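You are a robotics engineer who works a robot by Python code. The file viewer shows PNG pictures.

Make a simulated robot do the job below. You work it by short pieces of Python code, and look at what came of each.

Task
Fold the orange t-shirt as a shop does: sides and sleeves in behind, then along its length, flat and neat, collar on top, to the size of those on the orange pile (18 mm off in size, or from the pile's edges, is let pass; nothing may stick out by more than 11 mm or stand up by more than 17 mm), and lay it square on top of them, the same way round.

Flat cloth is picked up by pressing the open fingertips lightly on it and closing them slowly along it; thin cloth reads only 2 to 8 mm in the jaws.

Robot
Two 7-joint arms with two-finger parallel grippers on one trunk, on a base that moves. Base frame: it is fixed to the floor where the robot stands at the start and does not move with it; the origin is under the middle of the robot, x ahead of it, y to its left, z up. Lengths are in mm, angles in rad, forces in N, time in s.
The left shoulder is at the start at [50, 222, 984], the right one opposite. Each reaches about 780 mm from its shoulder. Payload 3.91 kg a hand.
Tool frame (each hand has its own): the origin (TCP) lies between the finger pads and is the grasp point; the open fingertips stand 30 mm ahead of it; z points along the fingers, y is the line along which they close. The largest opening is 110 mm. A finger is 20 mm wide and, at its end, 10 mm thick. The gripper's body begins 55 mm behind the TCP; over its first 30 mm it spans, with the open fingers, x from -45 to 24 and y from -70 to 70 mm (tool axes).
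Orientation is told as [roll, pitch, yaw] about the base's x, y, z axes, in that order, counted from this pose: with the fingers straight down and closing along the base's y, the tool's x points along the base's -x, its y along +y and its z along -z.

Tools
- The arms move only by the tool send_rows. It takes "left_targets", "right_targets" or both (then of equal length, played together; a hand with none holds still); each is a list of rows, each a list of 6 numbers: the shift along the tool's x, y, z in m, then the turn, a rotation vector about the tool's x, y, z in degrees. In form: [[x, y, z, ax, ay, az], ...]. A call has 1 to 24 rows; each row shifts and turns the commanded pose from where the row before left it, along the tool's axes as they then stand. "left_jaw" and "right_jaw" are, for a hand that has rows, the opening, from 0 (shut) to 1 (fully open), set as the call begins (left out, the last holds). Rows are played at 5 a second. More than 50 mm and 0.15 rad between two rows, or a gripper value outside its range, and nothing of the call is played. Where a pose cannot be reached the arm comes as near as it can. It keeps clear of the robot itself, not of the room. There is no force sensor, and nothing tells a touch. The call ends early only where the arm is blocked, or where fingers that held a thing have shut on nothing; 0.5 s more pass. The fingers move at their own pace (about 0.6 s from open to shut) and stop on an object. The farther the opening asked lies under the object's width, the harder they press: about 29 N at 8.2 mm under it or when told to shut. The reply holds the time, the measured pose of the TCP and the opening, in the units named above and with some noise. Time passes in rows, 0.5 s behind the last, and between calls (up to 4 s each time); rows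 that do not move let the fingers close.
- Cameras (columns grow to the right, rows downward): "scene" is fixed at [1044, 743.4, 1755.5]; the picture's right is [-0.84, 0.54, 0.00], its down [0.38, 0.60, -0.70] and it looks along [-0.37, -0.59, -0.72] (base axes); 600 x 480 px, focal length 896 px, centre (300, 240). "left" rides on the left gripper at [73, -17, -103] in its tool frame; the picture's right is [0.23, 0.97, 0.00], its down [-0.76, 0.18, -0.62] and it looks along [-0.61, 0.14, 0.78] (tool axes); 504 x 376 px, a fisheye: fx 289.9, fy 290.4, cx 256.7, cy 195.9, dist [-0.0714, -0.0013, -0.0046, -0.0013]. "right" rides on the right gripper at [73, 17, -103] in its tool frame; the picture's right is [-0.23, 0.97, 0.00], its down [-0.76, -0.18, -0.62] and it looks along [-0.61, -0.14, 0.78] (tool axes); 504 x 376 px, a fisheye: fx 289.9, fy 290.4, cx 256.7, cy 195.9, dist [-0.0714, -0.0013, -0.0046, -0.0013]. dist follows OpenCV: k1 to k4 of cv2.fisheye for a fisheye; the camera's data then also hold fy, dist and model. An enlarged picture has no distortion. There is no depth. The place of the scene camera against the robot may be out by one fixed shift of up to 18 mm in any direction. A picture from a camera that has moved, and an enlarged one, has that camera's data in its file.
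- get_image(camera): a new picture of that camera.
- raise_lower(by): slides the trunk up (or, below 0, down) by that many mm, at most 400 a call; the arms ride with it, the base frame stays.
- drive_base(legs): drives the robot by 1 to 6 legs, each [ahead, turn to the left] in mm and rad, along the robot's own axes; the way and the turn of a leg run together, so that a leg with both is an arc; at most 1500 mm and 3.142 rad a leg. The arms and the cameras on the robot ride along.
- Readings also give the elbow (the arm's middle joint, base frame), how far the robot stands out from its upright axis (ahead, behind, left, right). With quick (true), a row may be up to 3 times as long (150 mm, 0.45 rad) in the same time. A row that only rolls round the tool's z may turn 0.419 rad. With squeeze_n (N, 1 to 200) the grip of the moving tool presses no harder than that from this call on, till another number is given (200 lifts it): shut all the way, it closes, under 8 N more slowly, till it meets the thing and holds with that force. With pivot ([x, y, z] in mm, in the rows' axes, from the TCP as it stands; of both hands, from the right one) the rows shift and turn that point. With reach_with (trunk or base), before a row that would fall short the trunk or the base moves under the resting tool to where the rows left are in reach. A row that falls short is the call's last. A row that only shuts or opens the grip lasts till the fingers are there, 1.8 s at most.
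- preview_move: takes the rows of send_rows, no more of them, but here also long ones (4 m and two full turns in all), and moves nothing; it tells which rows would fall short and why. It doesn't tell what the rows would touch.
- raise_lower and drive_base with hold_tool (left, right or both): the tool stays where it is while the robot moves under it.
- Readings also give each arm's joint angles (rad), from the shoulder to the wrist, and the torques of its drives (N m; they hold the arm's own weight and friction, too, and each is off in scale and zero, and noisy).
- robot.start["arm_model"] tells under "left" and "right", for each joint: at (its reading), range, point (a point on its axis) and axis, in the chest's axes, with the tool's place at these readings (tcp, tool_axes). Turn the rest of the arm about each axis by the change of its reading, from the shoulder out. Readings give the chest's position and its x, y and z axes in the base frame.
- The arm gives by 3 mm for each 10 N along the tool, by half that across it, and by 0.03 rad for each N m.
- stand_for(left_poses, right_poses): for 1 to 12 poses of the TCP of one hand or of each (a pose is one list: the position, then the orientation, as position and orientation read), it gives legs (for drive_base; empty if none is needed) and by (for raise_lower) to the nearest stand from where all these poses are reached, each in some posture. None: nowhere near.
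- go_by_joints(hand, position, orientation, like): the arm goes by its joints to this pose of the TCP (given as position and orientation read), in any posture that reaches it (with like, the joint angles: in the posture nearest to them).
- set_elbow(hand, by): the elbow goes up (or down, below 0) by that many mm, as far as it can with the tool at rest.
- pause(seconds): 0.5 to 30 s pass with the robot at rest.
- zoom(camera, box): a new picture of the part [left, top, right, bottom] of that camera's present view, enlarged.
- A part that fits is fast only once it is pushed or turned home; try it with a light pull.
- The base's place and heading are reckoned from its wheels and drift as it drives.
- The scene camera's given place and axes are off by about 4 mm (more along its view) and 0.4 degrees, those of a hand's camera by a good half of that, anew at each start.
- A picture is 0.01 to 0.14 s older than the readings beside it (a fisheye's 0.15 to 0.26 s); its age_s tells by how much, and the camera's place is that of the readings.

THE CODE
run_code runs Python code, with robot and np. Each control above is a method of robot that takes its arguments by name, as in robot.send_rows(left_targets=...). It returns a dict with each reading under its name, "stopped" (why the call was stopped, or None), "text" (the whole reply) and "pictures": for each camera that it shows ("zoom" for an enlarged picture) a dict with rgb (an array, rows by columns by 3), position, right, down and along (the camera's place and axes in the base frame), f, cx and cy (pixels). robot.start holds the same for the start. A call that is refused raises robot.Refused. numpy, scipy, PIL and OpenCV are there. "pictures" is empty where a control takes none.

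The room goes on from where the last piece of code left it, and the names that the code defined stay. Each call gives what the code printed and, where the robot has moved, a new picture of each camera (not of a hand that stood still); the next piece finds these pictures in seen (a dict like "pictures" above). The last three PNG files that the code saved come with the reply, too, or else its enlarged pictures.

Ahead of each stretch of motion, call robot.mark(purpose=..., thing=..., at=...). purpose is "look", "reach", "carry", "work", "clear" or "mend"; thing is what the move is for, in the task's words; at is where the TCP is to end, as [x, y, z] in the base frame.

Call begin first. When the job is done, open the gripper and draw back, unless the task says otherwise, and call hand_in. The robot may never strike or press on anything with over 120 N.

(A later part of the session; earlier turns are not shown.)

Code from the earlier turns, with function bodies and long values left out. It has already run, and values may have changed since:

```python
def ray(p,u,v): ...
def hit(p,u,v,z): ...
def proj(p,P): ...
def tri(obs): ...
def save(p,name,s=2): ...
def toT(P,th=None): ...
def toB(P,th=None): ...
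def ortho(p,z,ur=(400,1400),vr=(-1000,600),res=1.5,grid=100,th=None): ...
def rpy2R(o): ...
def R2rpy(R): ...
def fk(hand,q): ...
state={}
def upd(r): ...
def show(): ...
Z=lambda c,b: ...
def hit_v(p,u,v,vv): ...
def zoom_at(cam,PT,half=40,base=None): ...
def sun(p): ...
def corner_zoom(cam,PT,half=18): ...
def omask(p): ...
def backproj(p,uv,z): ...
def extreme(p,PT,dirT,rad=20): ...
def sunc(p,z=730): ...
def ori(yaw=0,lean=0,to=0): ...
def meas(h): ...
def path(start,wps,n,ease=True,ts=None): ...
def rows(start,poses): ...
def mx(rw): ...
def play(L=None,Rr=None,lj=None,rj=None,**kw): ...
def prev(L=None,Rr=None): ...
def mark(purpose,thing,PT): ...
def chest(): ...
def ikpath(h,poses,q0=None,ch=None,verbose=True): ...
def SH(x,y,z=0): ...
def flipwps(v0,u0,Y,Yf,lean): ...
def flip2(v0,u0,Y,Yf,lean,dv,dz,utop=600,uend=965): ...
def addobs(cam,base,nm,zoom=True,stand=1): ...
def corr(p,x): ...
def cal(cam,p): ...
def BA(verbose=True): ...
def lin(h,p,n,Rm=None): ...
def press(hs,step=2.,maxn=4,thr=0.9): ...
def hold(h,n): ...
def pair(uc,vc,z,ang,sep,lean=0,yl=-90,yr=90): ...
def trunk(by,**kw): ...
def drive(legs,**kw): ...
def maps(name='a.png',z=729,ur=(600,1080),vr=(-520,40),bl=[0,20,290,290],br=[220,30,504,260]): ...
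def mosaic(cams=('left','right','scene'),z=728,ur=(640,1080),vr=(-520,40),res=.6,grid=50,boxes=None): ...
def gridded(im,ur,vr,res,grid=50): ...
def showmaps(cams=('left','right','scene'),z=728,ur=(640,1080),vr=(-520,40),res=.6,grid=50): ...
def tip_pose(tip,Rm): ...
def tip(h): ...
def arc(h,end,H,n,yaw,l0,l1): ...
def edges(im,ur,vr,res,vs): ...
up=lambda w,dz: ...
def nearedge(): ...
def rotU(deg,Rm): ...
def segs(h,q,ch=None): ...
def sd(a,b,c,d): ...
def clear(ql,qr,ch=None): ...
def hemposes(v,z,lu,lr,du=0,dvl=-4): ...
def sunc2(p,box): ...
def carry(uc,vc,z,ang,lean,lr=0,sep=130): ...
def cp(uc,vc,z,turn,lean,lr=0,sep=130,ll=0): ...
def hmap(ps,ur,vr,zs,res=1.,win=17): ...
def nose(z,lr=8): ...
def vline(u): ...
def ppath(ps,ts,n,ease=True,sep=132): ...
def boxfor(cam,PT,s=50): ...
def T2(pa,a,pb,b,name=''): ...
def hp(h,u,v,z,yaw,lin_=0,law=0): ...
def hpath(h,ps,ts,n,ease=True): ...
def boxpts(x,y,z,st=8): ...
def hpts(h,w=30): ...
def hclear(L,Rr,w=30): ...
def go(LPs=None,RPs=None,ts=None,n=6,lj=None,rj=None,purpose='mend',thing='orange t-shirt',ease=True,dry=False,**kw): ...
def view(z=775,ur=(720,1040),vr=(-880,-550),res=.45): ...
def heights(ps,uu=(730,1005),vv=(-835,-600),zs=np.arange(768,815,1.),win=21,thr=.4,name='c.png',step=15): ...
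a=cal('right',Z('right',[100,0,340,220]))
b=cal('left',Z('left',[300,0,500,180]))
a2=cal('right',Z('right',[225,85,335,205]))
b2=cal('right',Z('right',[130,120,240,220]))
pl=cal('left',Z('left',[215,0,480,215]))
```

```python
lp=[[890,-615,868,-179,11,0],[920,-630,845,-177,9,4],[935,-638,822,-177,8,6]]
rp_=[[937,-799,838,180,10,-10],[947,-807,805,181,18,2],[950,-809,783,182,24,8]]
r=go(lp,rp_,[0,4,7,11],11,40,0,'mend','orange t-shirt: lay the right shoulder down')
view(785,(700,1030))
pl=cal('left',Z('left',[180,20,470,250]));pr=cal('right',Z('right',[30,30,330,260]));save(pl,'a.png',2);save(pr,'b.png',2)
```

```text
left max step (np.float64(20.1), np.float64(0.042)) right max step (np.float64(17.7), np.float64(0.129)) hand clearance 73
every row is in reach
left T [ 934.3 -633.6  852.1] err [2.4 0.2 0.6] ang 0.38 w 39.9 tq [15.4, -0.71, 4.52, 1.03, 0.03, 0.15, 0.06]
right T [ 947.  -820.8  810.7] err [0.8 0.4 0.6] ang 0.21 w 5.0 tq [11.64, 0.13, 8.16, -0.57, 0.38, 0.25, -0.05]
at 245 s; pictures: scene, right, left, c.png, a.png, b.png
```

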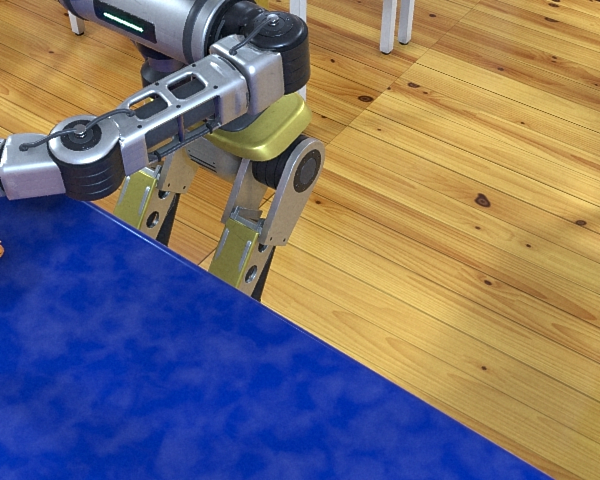

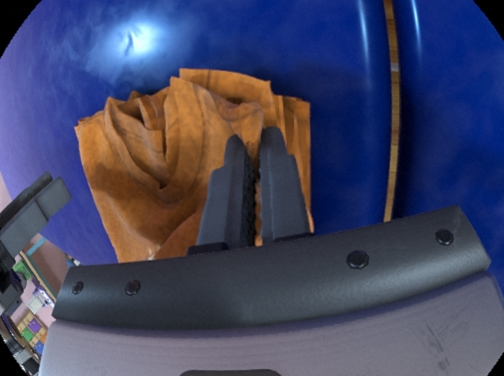

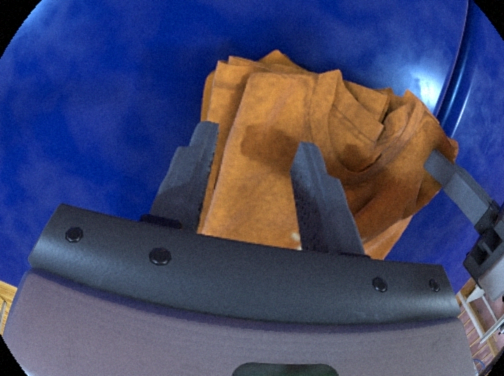

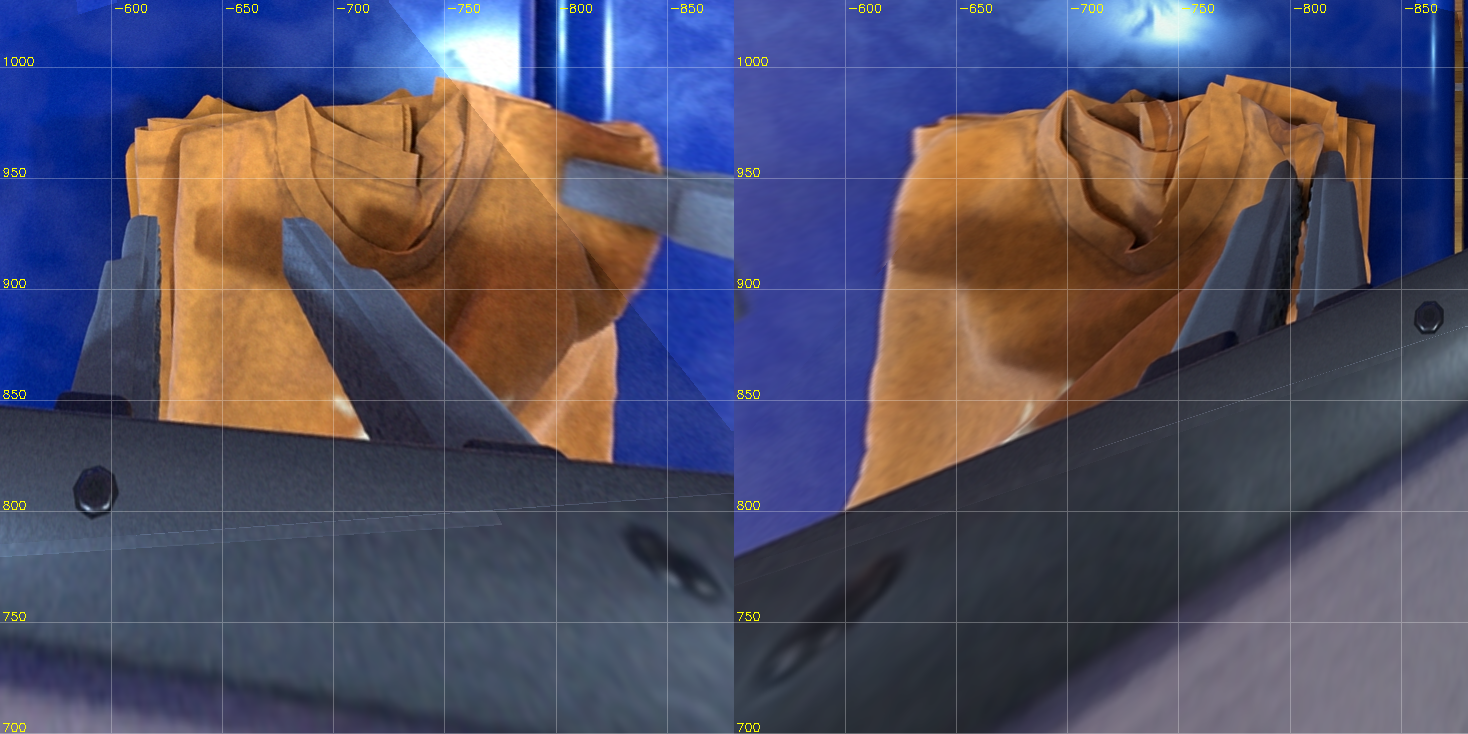

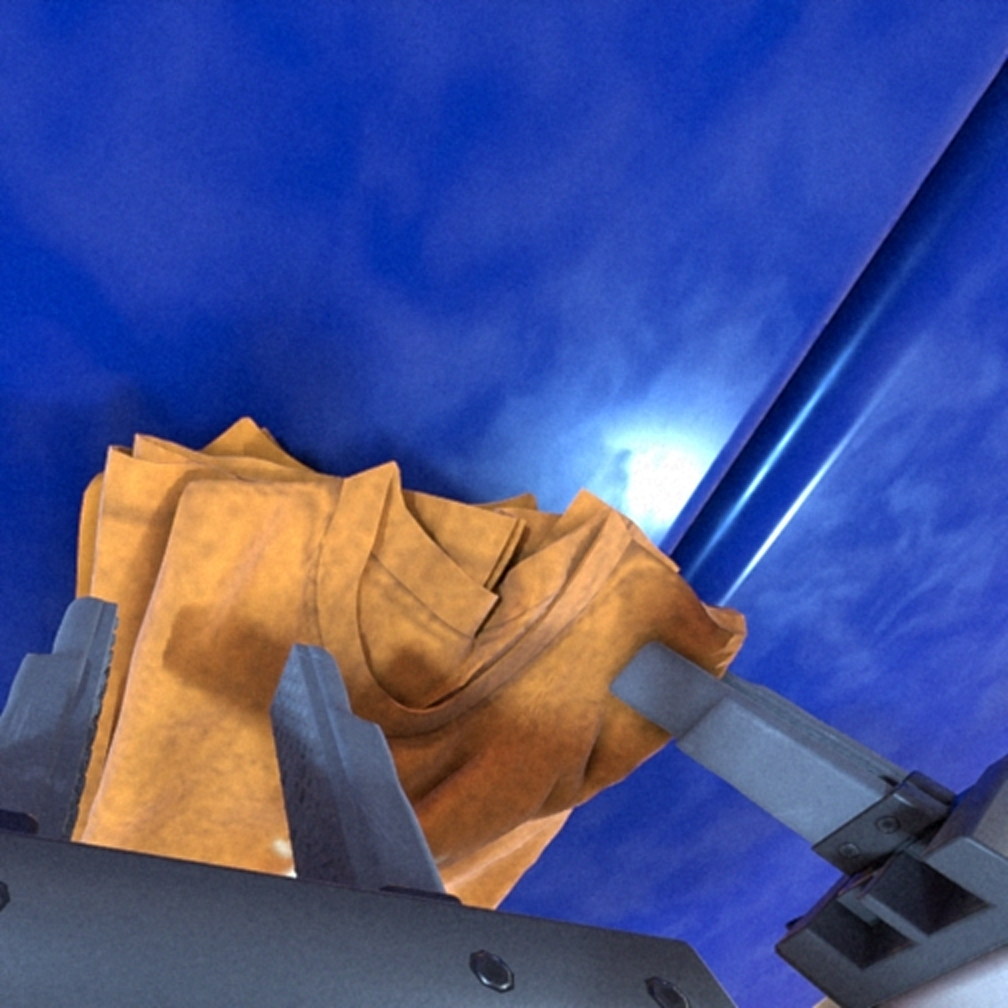

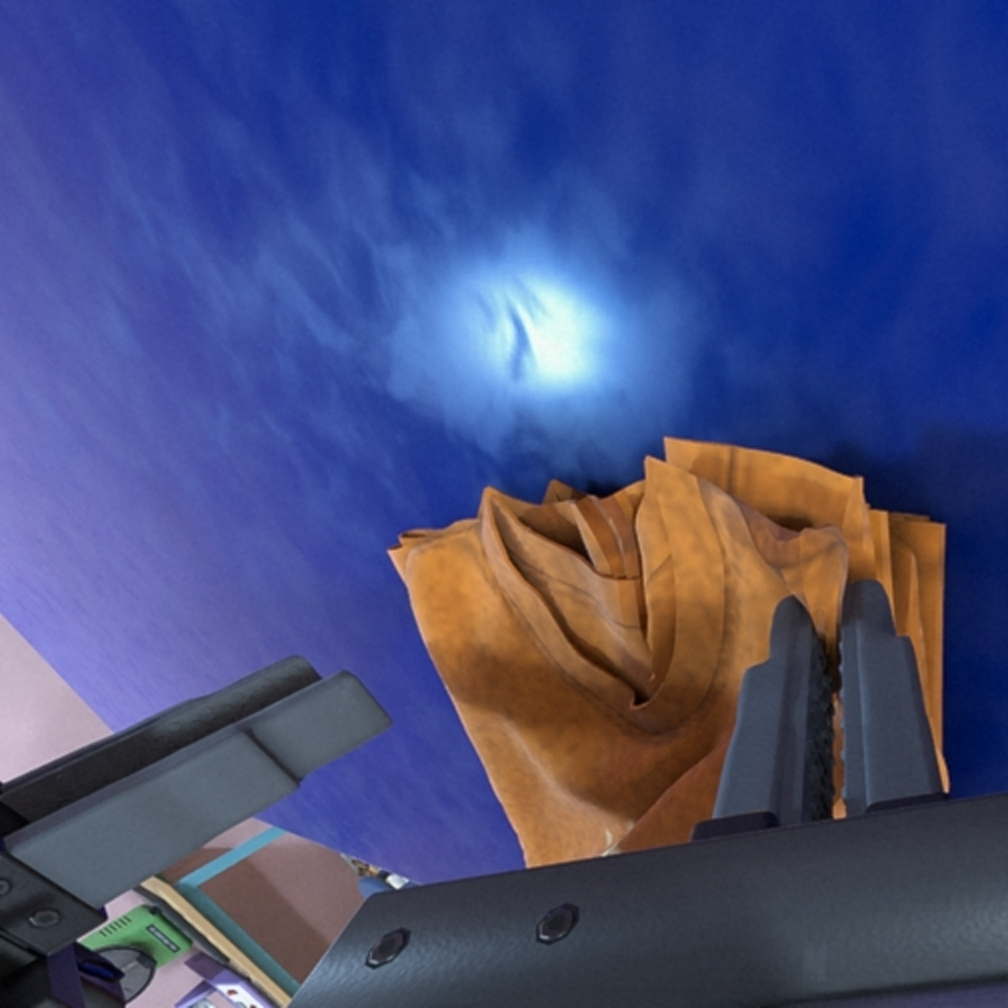

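```python
r=go([[948,-662,800,-177,14,12],[951,-669,781,-177,16,13],[952,-661,779,-177,16,13],[957,-630,779,-177,14,12]],None,[0,4,6.5,8,13],13,0,None,'mend','orange t-shirt: smooth the left shoulder back out')
view(785,(700,1030))
```

```text
left max step (np.float64(12.5), np.float64(0.037)) hand clearance 67
every row is in reach
left T [ 952.4 -622.9  808.2] err [ 1.4 -0.1  0.7] ang 0.49 w 0.0 tq [16.24, -0.97, 5.29, 1.07, 0.08, 0.18, -0.06]
at 247 s; pictures: scene, left, c.png
```

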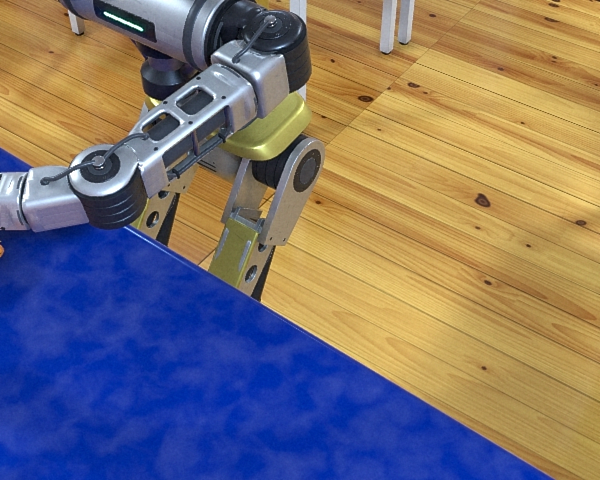

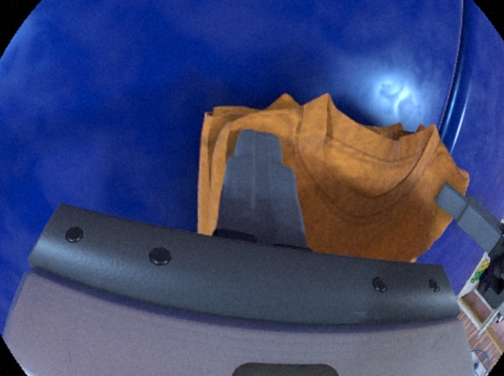

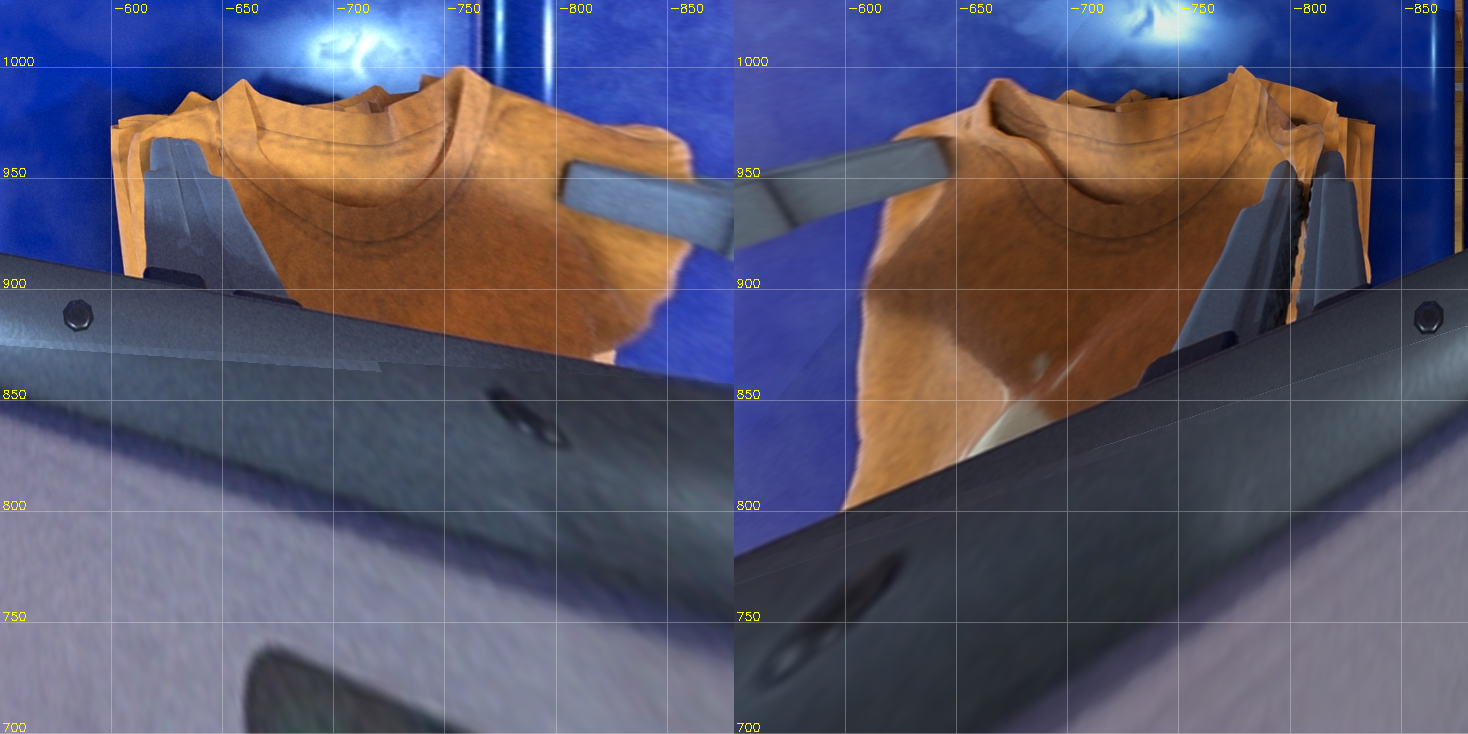

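```python
r=go([[955,-630,800,-177,14,11],[905,-670,835,-177,13,7],[856,-716,825,-177,12,2],[854,-718,790,-177,12,2]],None,[0,2.5,6,10,14],14,0,None,'mend','orange t-shirt: press the lump under the print flat')
r=go([[854,-718,779,-177,12,2]],None,None,3,0,None,'mend','orange t-shirt: press the lump under the print flat')
view(785,(700,1030))
```

```text
left max step (np.float64(31.5), np.float64(0.038)) hand clearance 19
every row is in reach
left T [ 854.4 -711.5  819.9] err [1.5 0.3 0.6] ang 0.42 w 0.0 tq [14.0, -1.56, 5.65, 1.3, 0.04, 0.22, 0.05]
left max step (np.float64(4.8), np.float64(0.0)) hand clearance 17
every row is in reach
left T [ 854.6 -711.2  809.6] err [1.7 0.5 1.3] ang 0.4 w 0.0 tq [13.26, -1.53, 4.27, 1.33, 0.09, 0.2, 0.0]
at 252 s; pictures: scene, left, c.png
```

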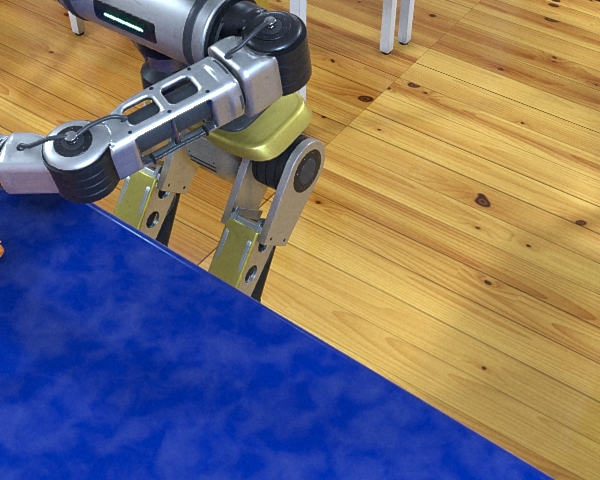

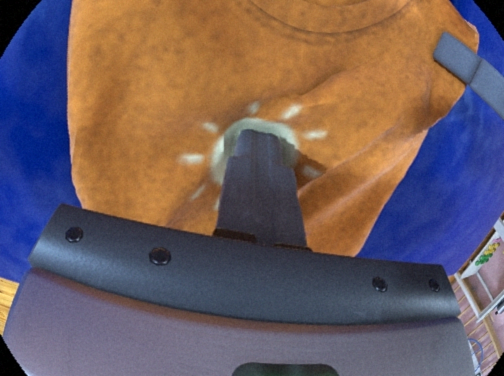

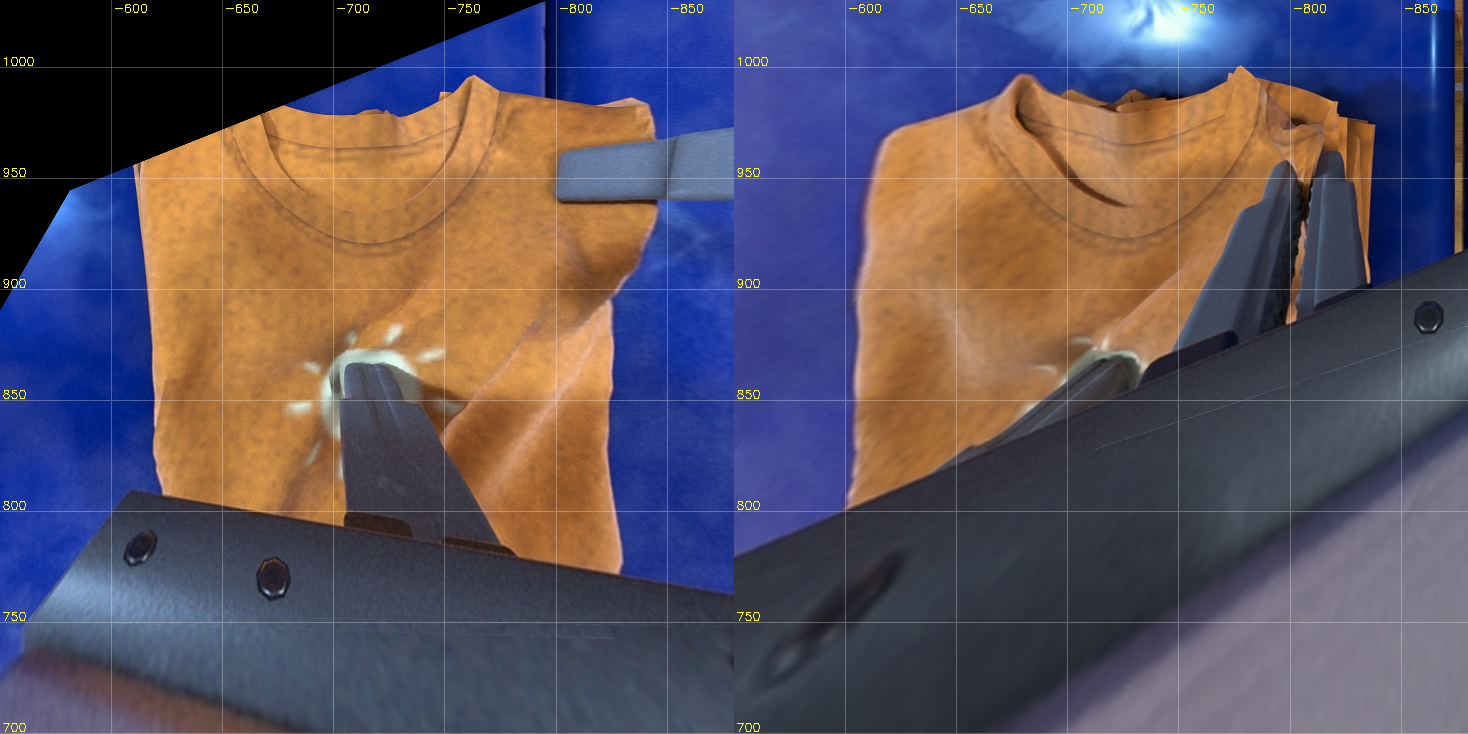

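```python
r=go([[854,-718,774.5,-177,12,2]],None,None,2,0,None,'mend','orange t-shirt: press the lump under the print flat')
r=go([[854,-716,805,-177,12,2],[850,-660,850,-178,12,0],[850,-630,862,-179,12,0]],None,[0,3,7,9],9,0,None,'mend','orange t-shirt: lift off the lump')
view(785,(700,1030))
pl=cal('left',Z('left',[200,0,460,240]));pr=cal('right',Z('right',[60,120,260,260]));save(pl,'a.png',2);save(pr,'b.png',2)
```

```text
left max step (np.float64(2.2), np.float64(0.0)) hand clearance 18
every row is in reach
left T [ 854.5 -711.4  805.3] err [1.5 0.4 1.5] ang 0.42 w 0.0 tq [12.66, -1.92, 4.31, 1.15, 0.01, 0.13, 0.03]
left max step (np.float64(27.0), np.float64(0.016)) hand clearance 17
every row is in reach
left T [ 851.5 -623.8  892.1] err [ 1.5 -0.1  0.8] ang 0.2 w 0.0 tq [14.88, -0.62, 5.88, 1.17, 0.11, 0.05, -0.08]
at 255 s; pictures: scene, left, c.png, a.png, b.png
```

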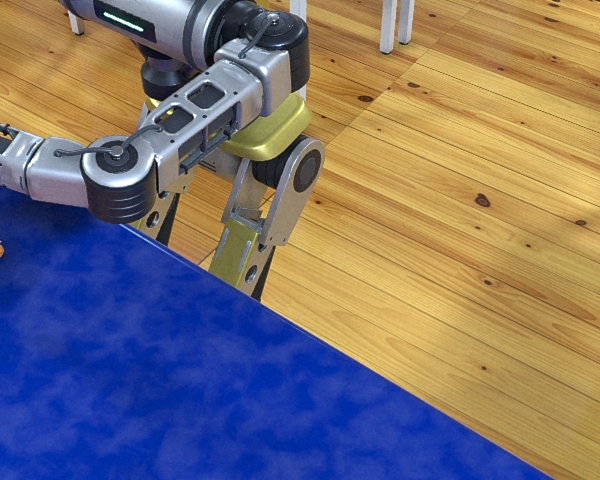

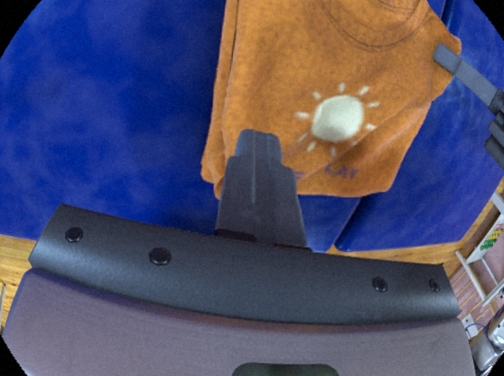

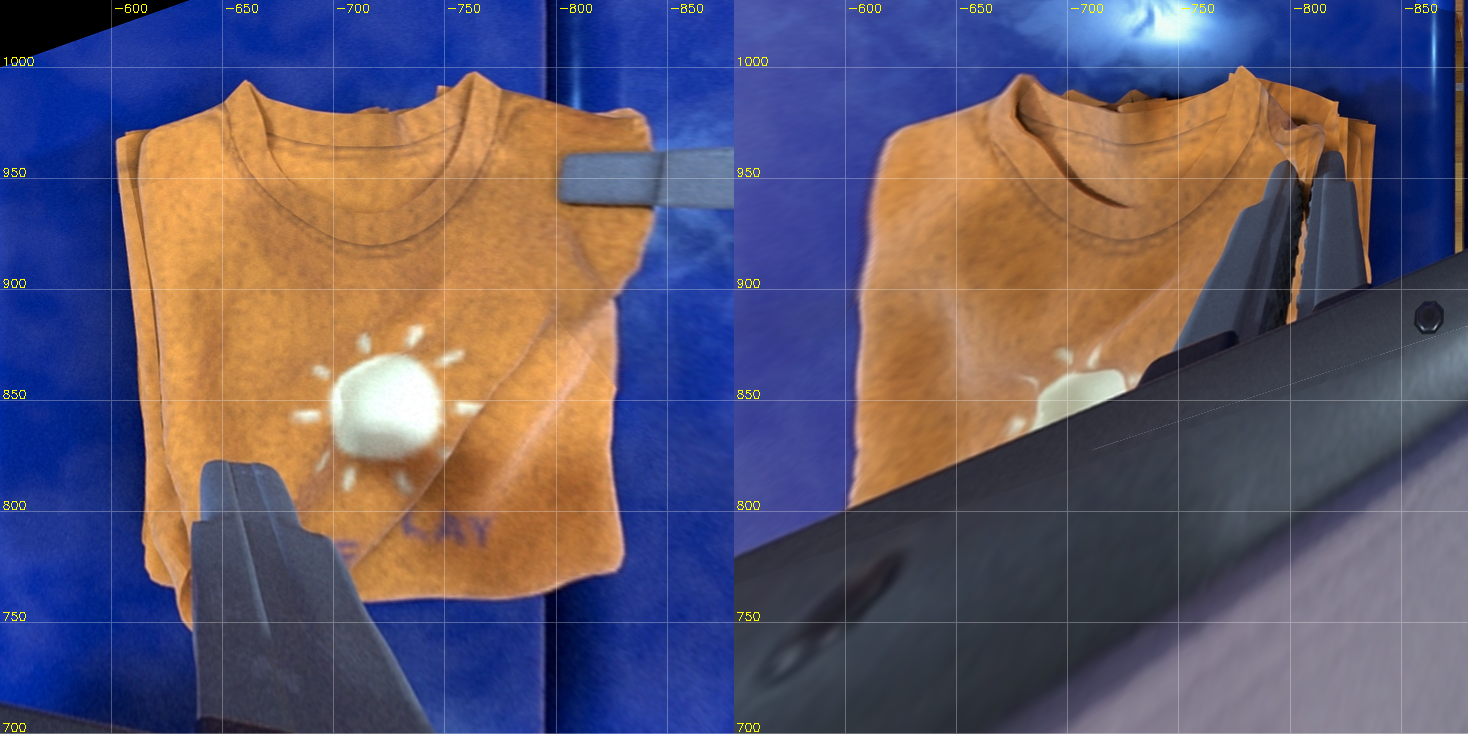

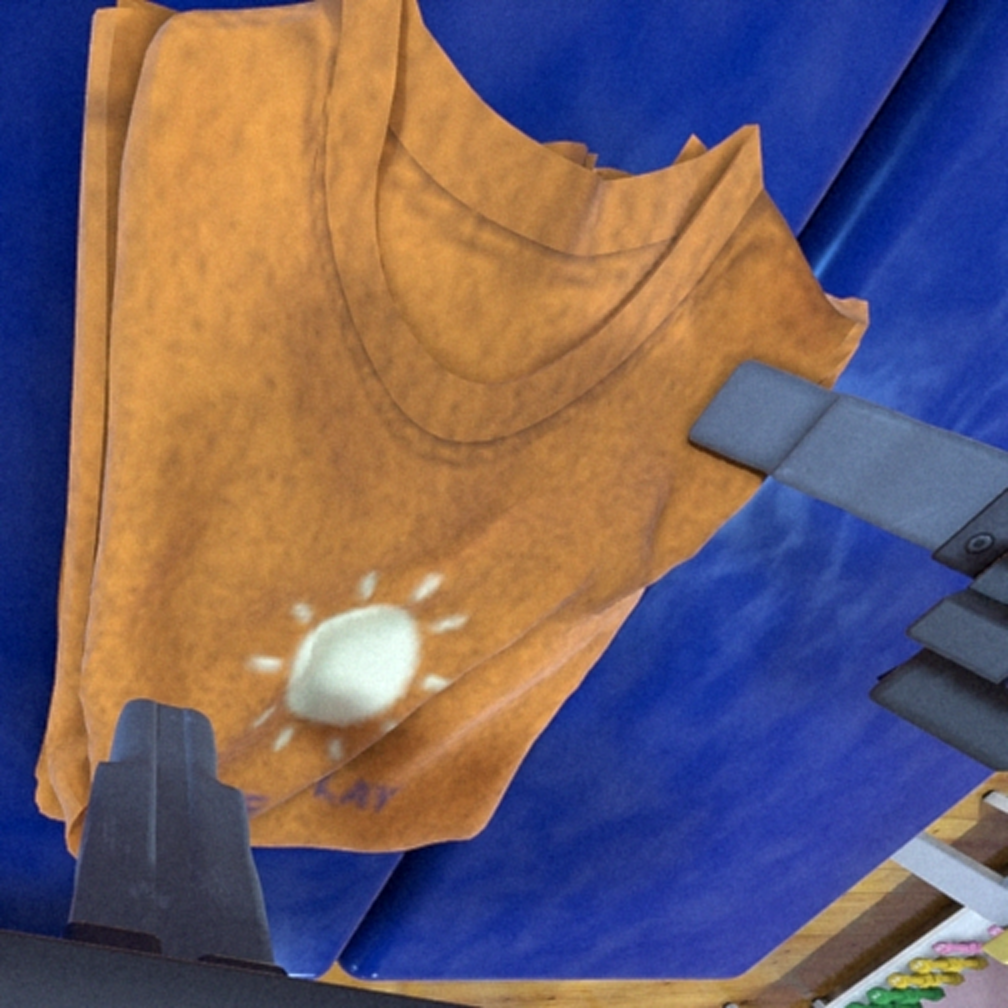

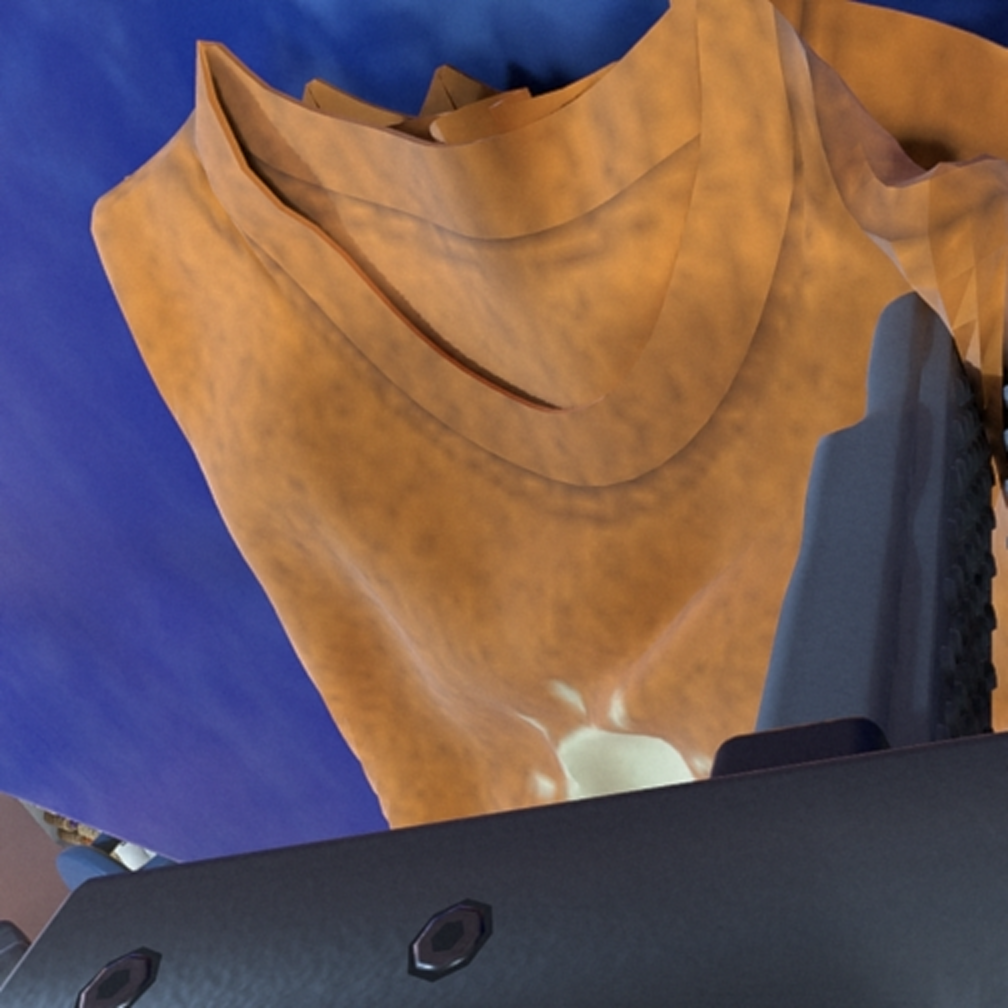

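```python
r=go(None,[[950,-806,782,182,28,8]],None,2,None,0,'mend','orange t-shirt: lay the right shoulder down')
r=go(None,[[950,-805,784,182,28,8],[947,-817,810,181,26,8],[905,-822,850,180,16,4],[835,-812,856,180,10,0]],[0,2,5,8,12],12,None,16,'mend','orange t-shirt: reach for the near right corner')
view(785,(700,1030))
pl=cal('left',Z('left',[200,0,460,240]));pr=cal('right',Z('right',[60,0,320,220]));save(pl,'a.png',2);save(pr,'b.png',2)
```

```text
right max step (np.float64(1.1), np.float64(0.035)) hand clearance 127
every row is in reach
right T [ 947.2 -818.9  808.6] err [0.9 1.2 0.4] ang 0.37 w 5.0 tq [11.53, 0.75, 8.26, -0.15, 0.52, 0.21, -0.05]
right max step (np.float64(30.5), np.float64(0.104)) hand clearance 77
every row is in reach
right T [ 835.2 -816.4  885.7] err [0.2 0.8 0.2] ang 0.15 w 15.8 tq [8.99, -1.34, 8.95, -1.27, 0.25, 0.07, -0.1]
at 258 s; pictures: scene, right, c.png, a.png, b.png
```

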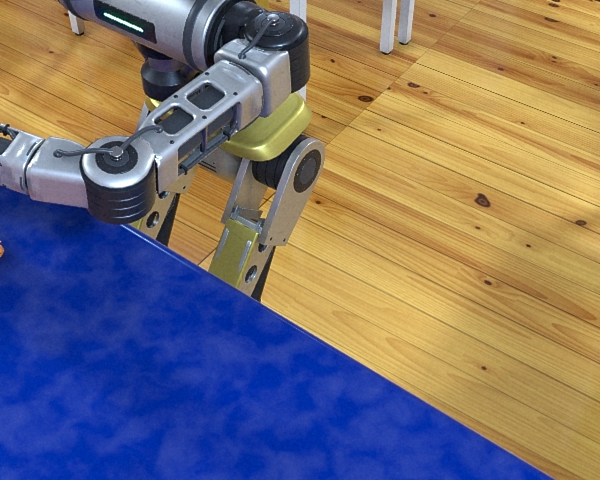

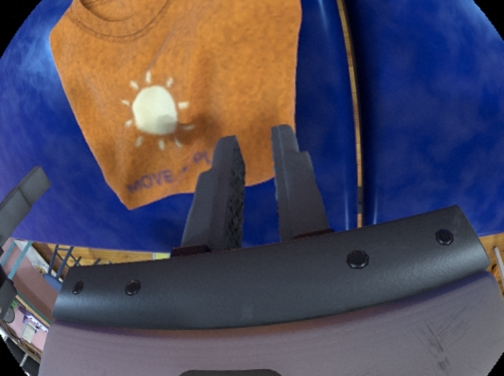

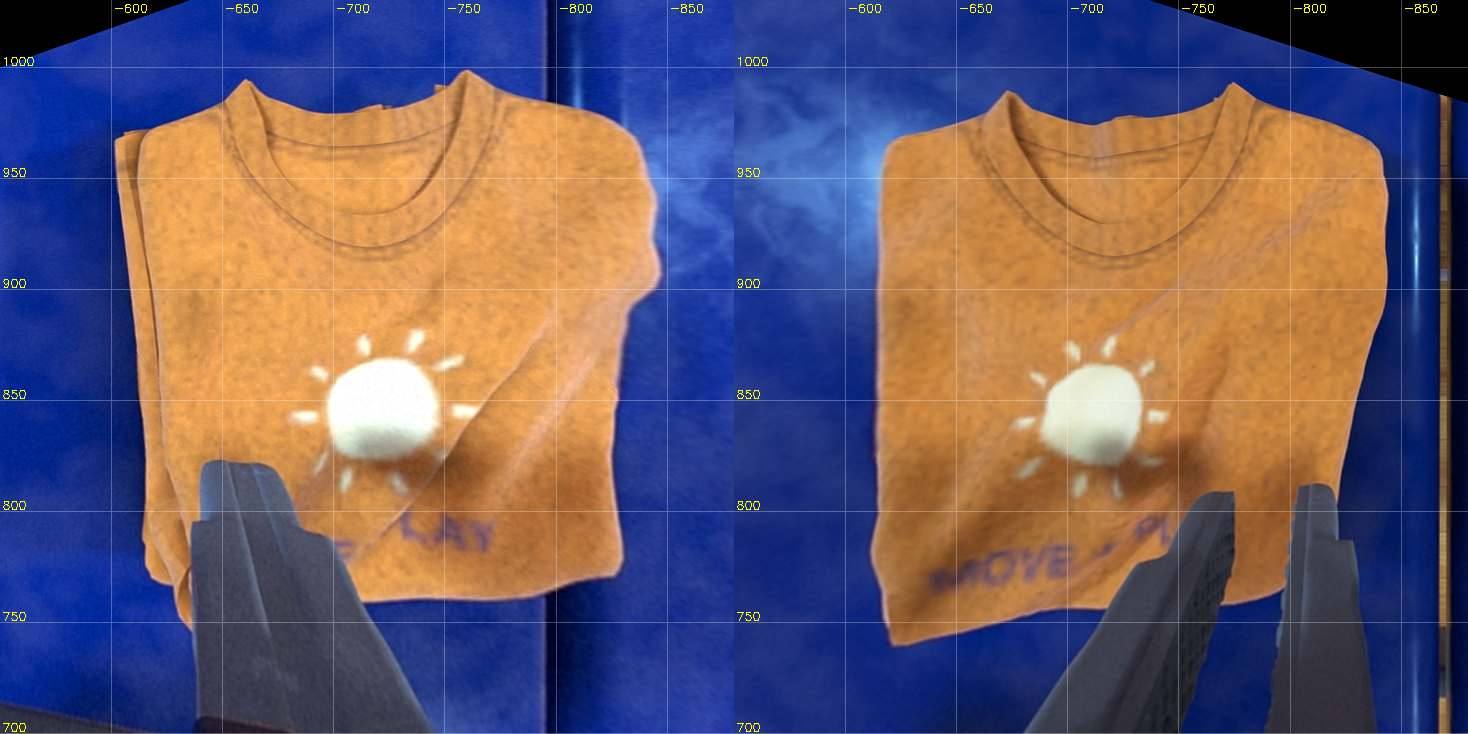

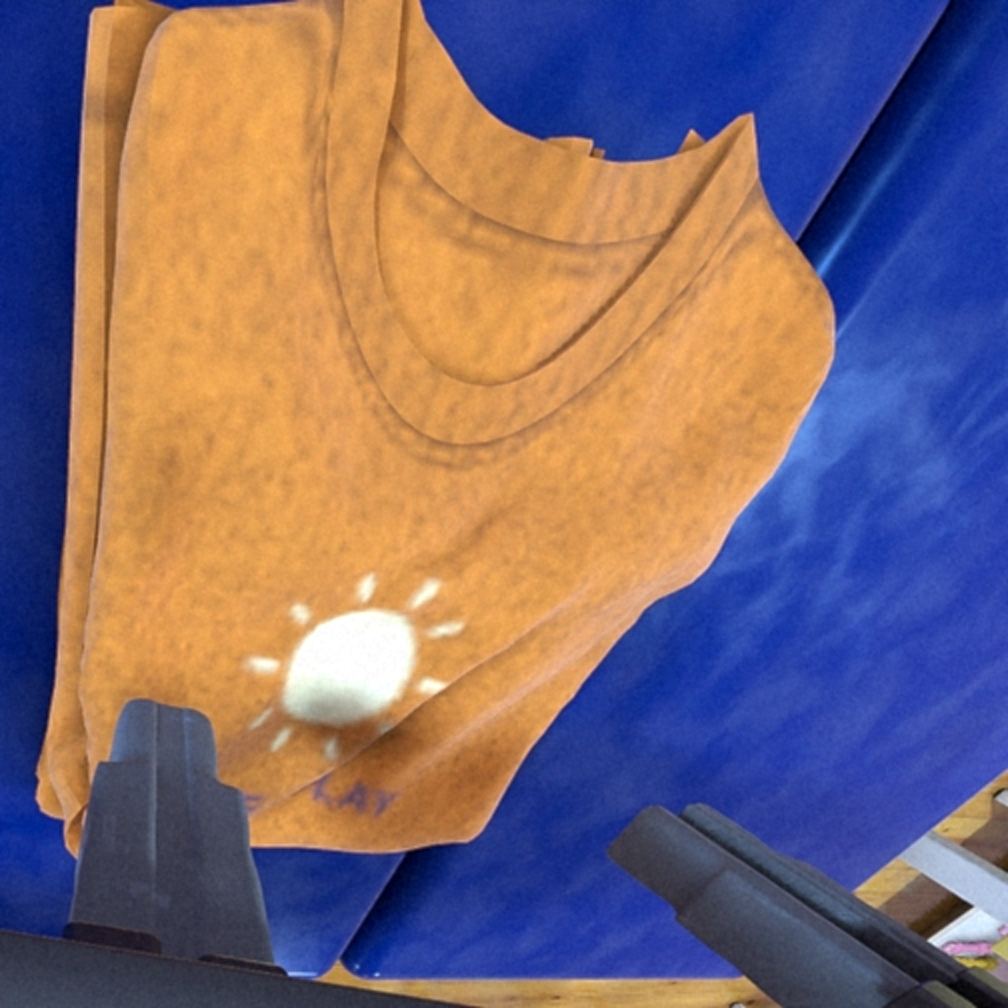

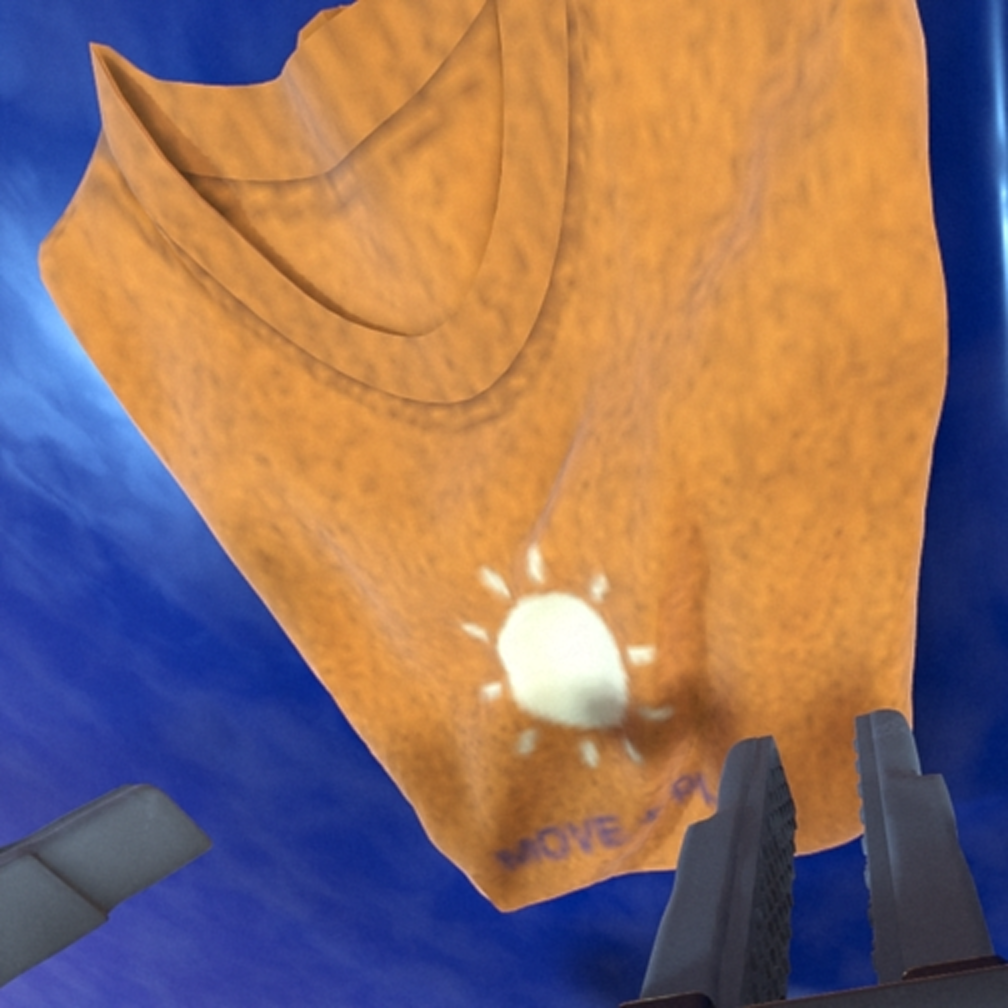

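```python
pl=cal('left',Z('left',[215,0,460,215]));pr=cal('right',Z('right',[50,0,310,215]))
hm,cs=heights([pl,pr],name='b.png')
p=cal('right',robot.get_image(camera='right')['pictures']['right']);q=cal('left',robot.get_image(camera='left')['pictures']['left'])
im=np.hstack([ortho(x,724.5,(480,800),(-950,-450),.7,50) for x in (q,p)]);save(im,'a.png',1)
print(state['stands out'],state['robot x, y, heading'],state['trunk travel left (down, up)'])
```

```text
[-620, -635, -650, -665, -680, -695, -710, -725, -740, -755, -770, -785, -800, -815]
990   809   814   771     0     0   786   768     0   768   814   809   806     0     0
975   770   769   768   780   780   787     0   768   768     0     0     0     0   809
960   811   813   781   780     0     0     0     0   768   777   777     0     0     0
945   784     0     0   781     0     0     0     0   778   777   777   808     0   797
930     0     0     0     0   784   785     0     0   776   777     0     0     0     0
915   779     0     0     0     0     0     0     0   776     0     0     0     0     0
900   780     0     0     0     0     0     0     0     0     0     0     0     0     0
885   782     0     0     0     0     0   780   796     0     0     0     0     0     0
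870   783   793     0     0     0     0   781   781   794     0     0   770     0     0
855   784     0     0     0     0   789   787   794   795     0   793   805     0   785
840   785   794     0     0     0   791   788   792   795   777     0     0     0   784
825   786     0     0     0     0   792   801   790   802   777     0     0     0   786
810   786   798     0     0     0   785   785     0   793   808     0     0   803   788
795   786     0   814     0     0     0     0     0     0   782     0   782   805   790
780   789   793     0     0     0     0     0   777   777     0   781     0     0   806
765   794   794     0     0     0     0     0     0     0     0     0   784     0     0
750   795   796     0     0     0     0     0   791     0     0   768   783   783     0
735     0     0     0     0     0     0     0     0     0   813   770   783   783   775
[560.0, 290.0, 290.0, 540.0] [556.0, -377.4, 0.376] [-296.0, 186.0]
at 258 s; pictures: b.png, a.png
```

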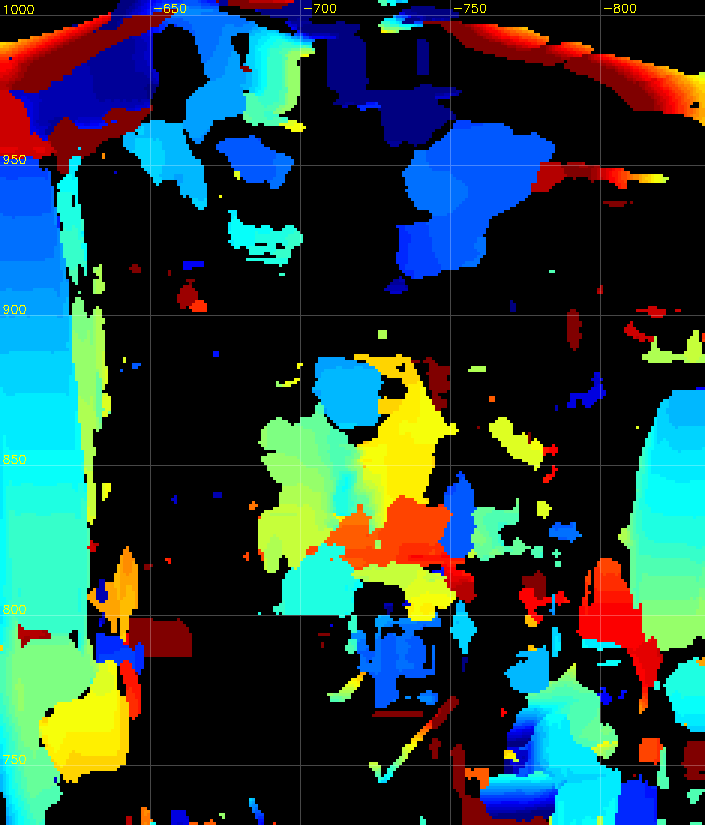

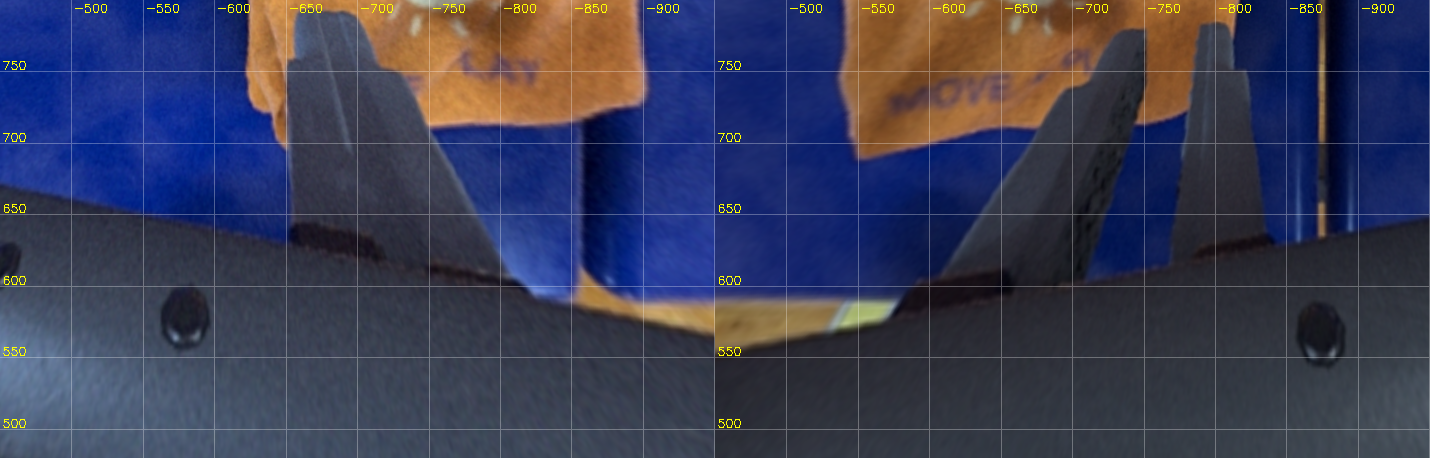

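```python
r=go([[905,-622,845,-179,10,4],[938,-622,805,-178,8,7],[941,-624,777.5,-178,7,7]],[[900,-822,845,180,9,2],[940,-824,808,180,8,3],[943,-823,779,180,7,3]],[0,4,7.5,11],11,38,50,'mend','orange t-shirt: pinch both shoulders to open the chest half')
a=cal('left',Z('left',[160,40,380,240]));b=cal('right',Z('right',[130,40,370,240]));save(np.hstack([a['rgb'],b['rgb']]),'a.png',1.45)
```

```text
left max step (np.float64(22.3), np.float64(0.029)) right max step (np.float64(24.1), np.float64(0.011)) hand clearance 79
every row is in reach
left T [ 939.5 -619.9  807.3] err [2.1 0.4 0.2] ang 0.32 w 38.0 tq [14.89, -1.08, 4.47, 2.0, 0.0, 0.17, 0.06]
right T [ 942.3 -825.8  809. ] err [0.8 0.8 0.3] ang 0.4 w 49.8 tq [11.88, -0.05, 8.12, -0.57, -0.02, 0.21, -0.01]
at 261 s; pictures: scene, right, left, a.png
```

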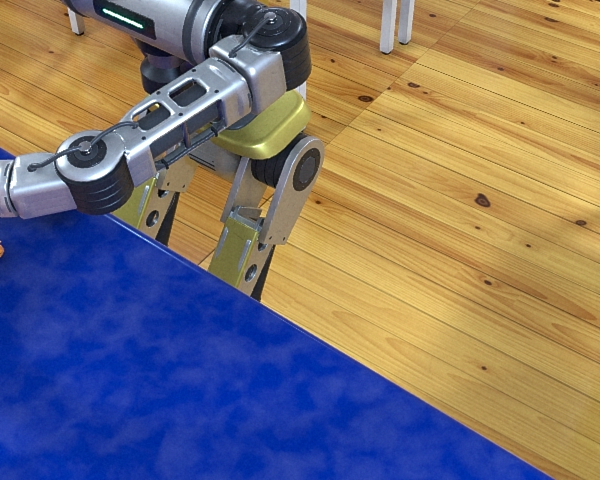

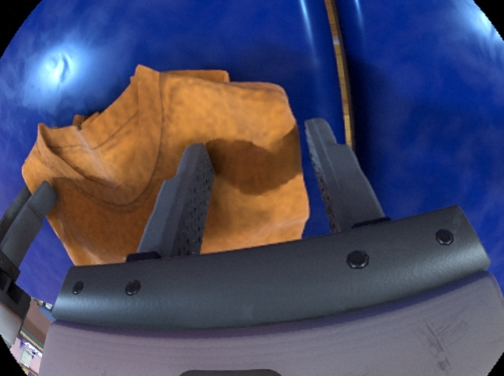

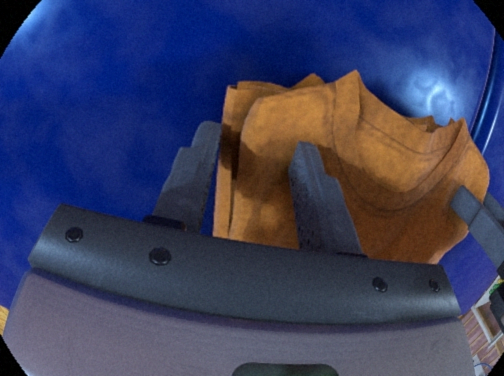

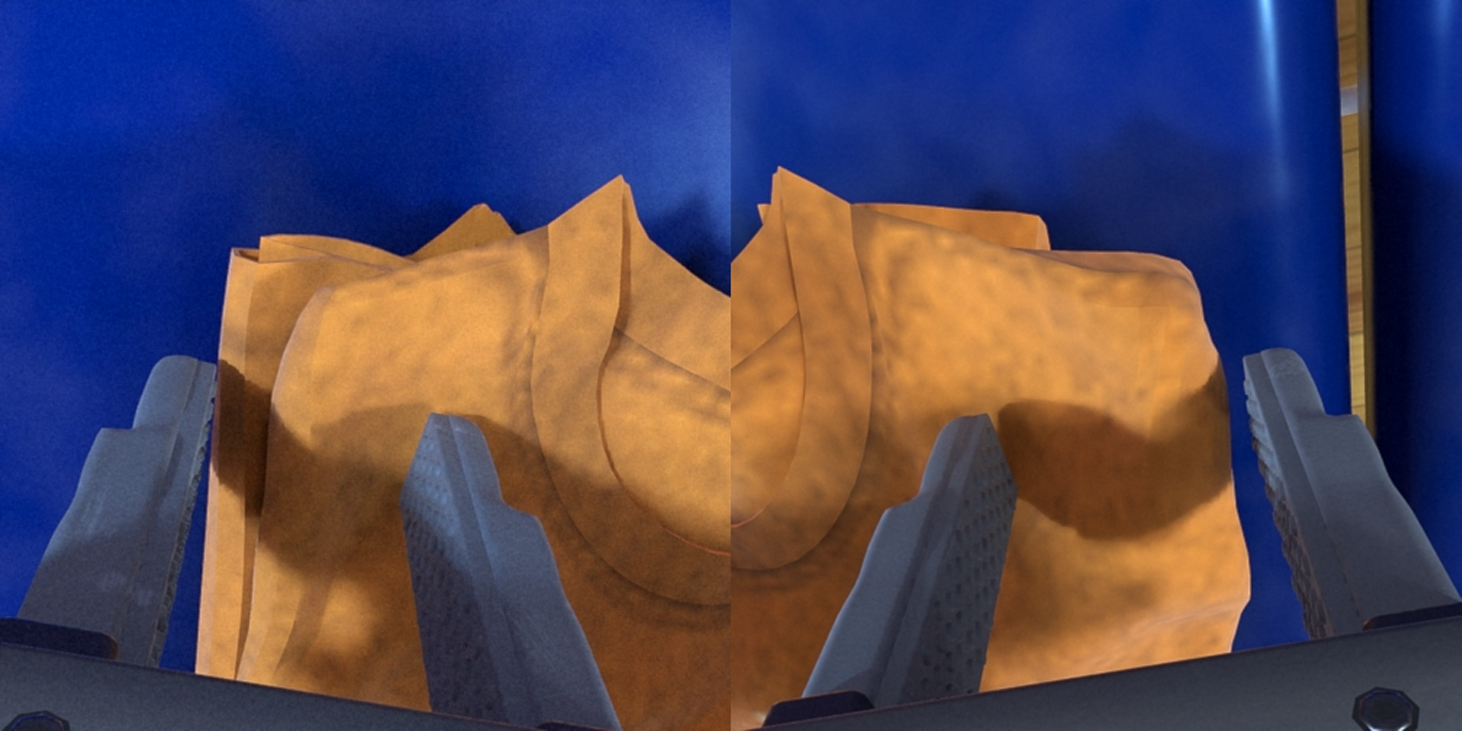

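```python
r=go([[941,-625,779.5,-178,6,7],[941,-627,778,-178,6,7]],[[943,-823,779,180,7,3],[943,-818,778,180,7,3]],[0,2,7],7,0,0,'mend','orange t-shirt: pinch both shoulders to open the chest half',squeeze_n=7)
if min(state['left_width'],state['right_width'])>2:
    r=go([[938,-627,800,-178,8,6],[915,-626,848,-179,10,4]],[[940,-816,800,180,8,3],[917,-814,848,180,10,2]],[0,3,7],7,0,0,'mend','orange t-shirt: open the chest half',squeeze_n=16)
view(775,(700,1030))
```

```text
left max step (np.float64(1.3), np.float64(0.009)) right max step (np.float64(1.5), np.float64(0.0)) hand clearance 70
every row is in reach
left T [ 938.7 -623.6  807.7] err [1.3 0.3 0.1] ang 0.32 w 11.2 tq [15.51, -0.91, 4.5, 1.52, 0.0, 0.02, 0.01]
right T [ 942.4 -820.6  808.2] err [1.  1.1 0.5] ang 0.34 w 23.1 tq [11.99, 0.34, 7.82, -0.24, 0.07, 0.09, -0.02]
left max step (np.float64(16.1), np.float64(0.016)) right max step (np.float64(16.1), np.float64(0.012)) hand clearance 70
every row is in reach
left T [ 914.3 -620.8  878.2] err [ 1.4 -0.   0.7] ang 0.1 w 4.0 tq [15.08, 0.18, 5.34, 0.81, 0.14, -0.03, -0.02]
right T [ 916.1 -818.2  877.7] err [0.1 1.  0.2] ang 0.17 w 4.6 tq [11.73, -0.55, 8.31, -0.93, 0.08, -0.05, -0.06]
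at 265 s; pictures: scene, right, left, c.png
```

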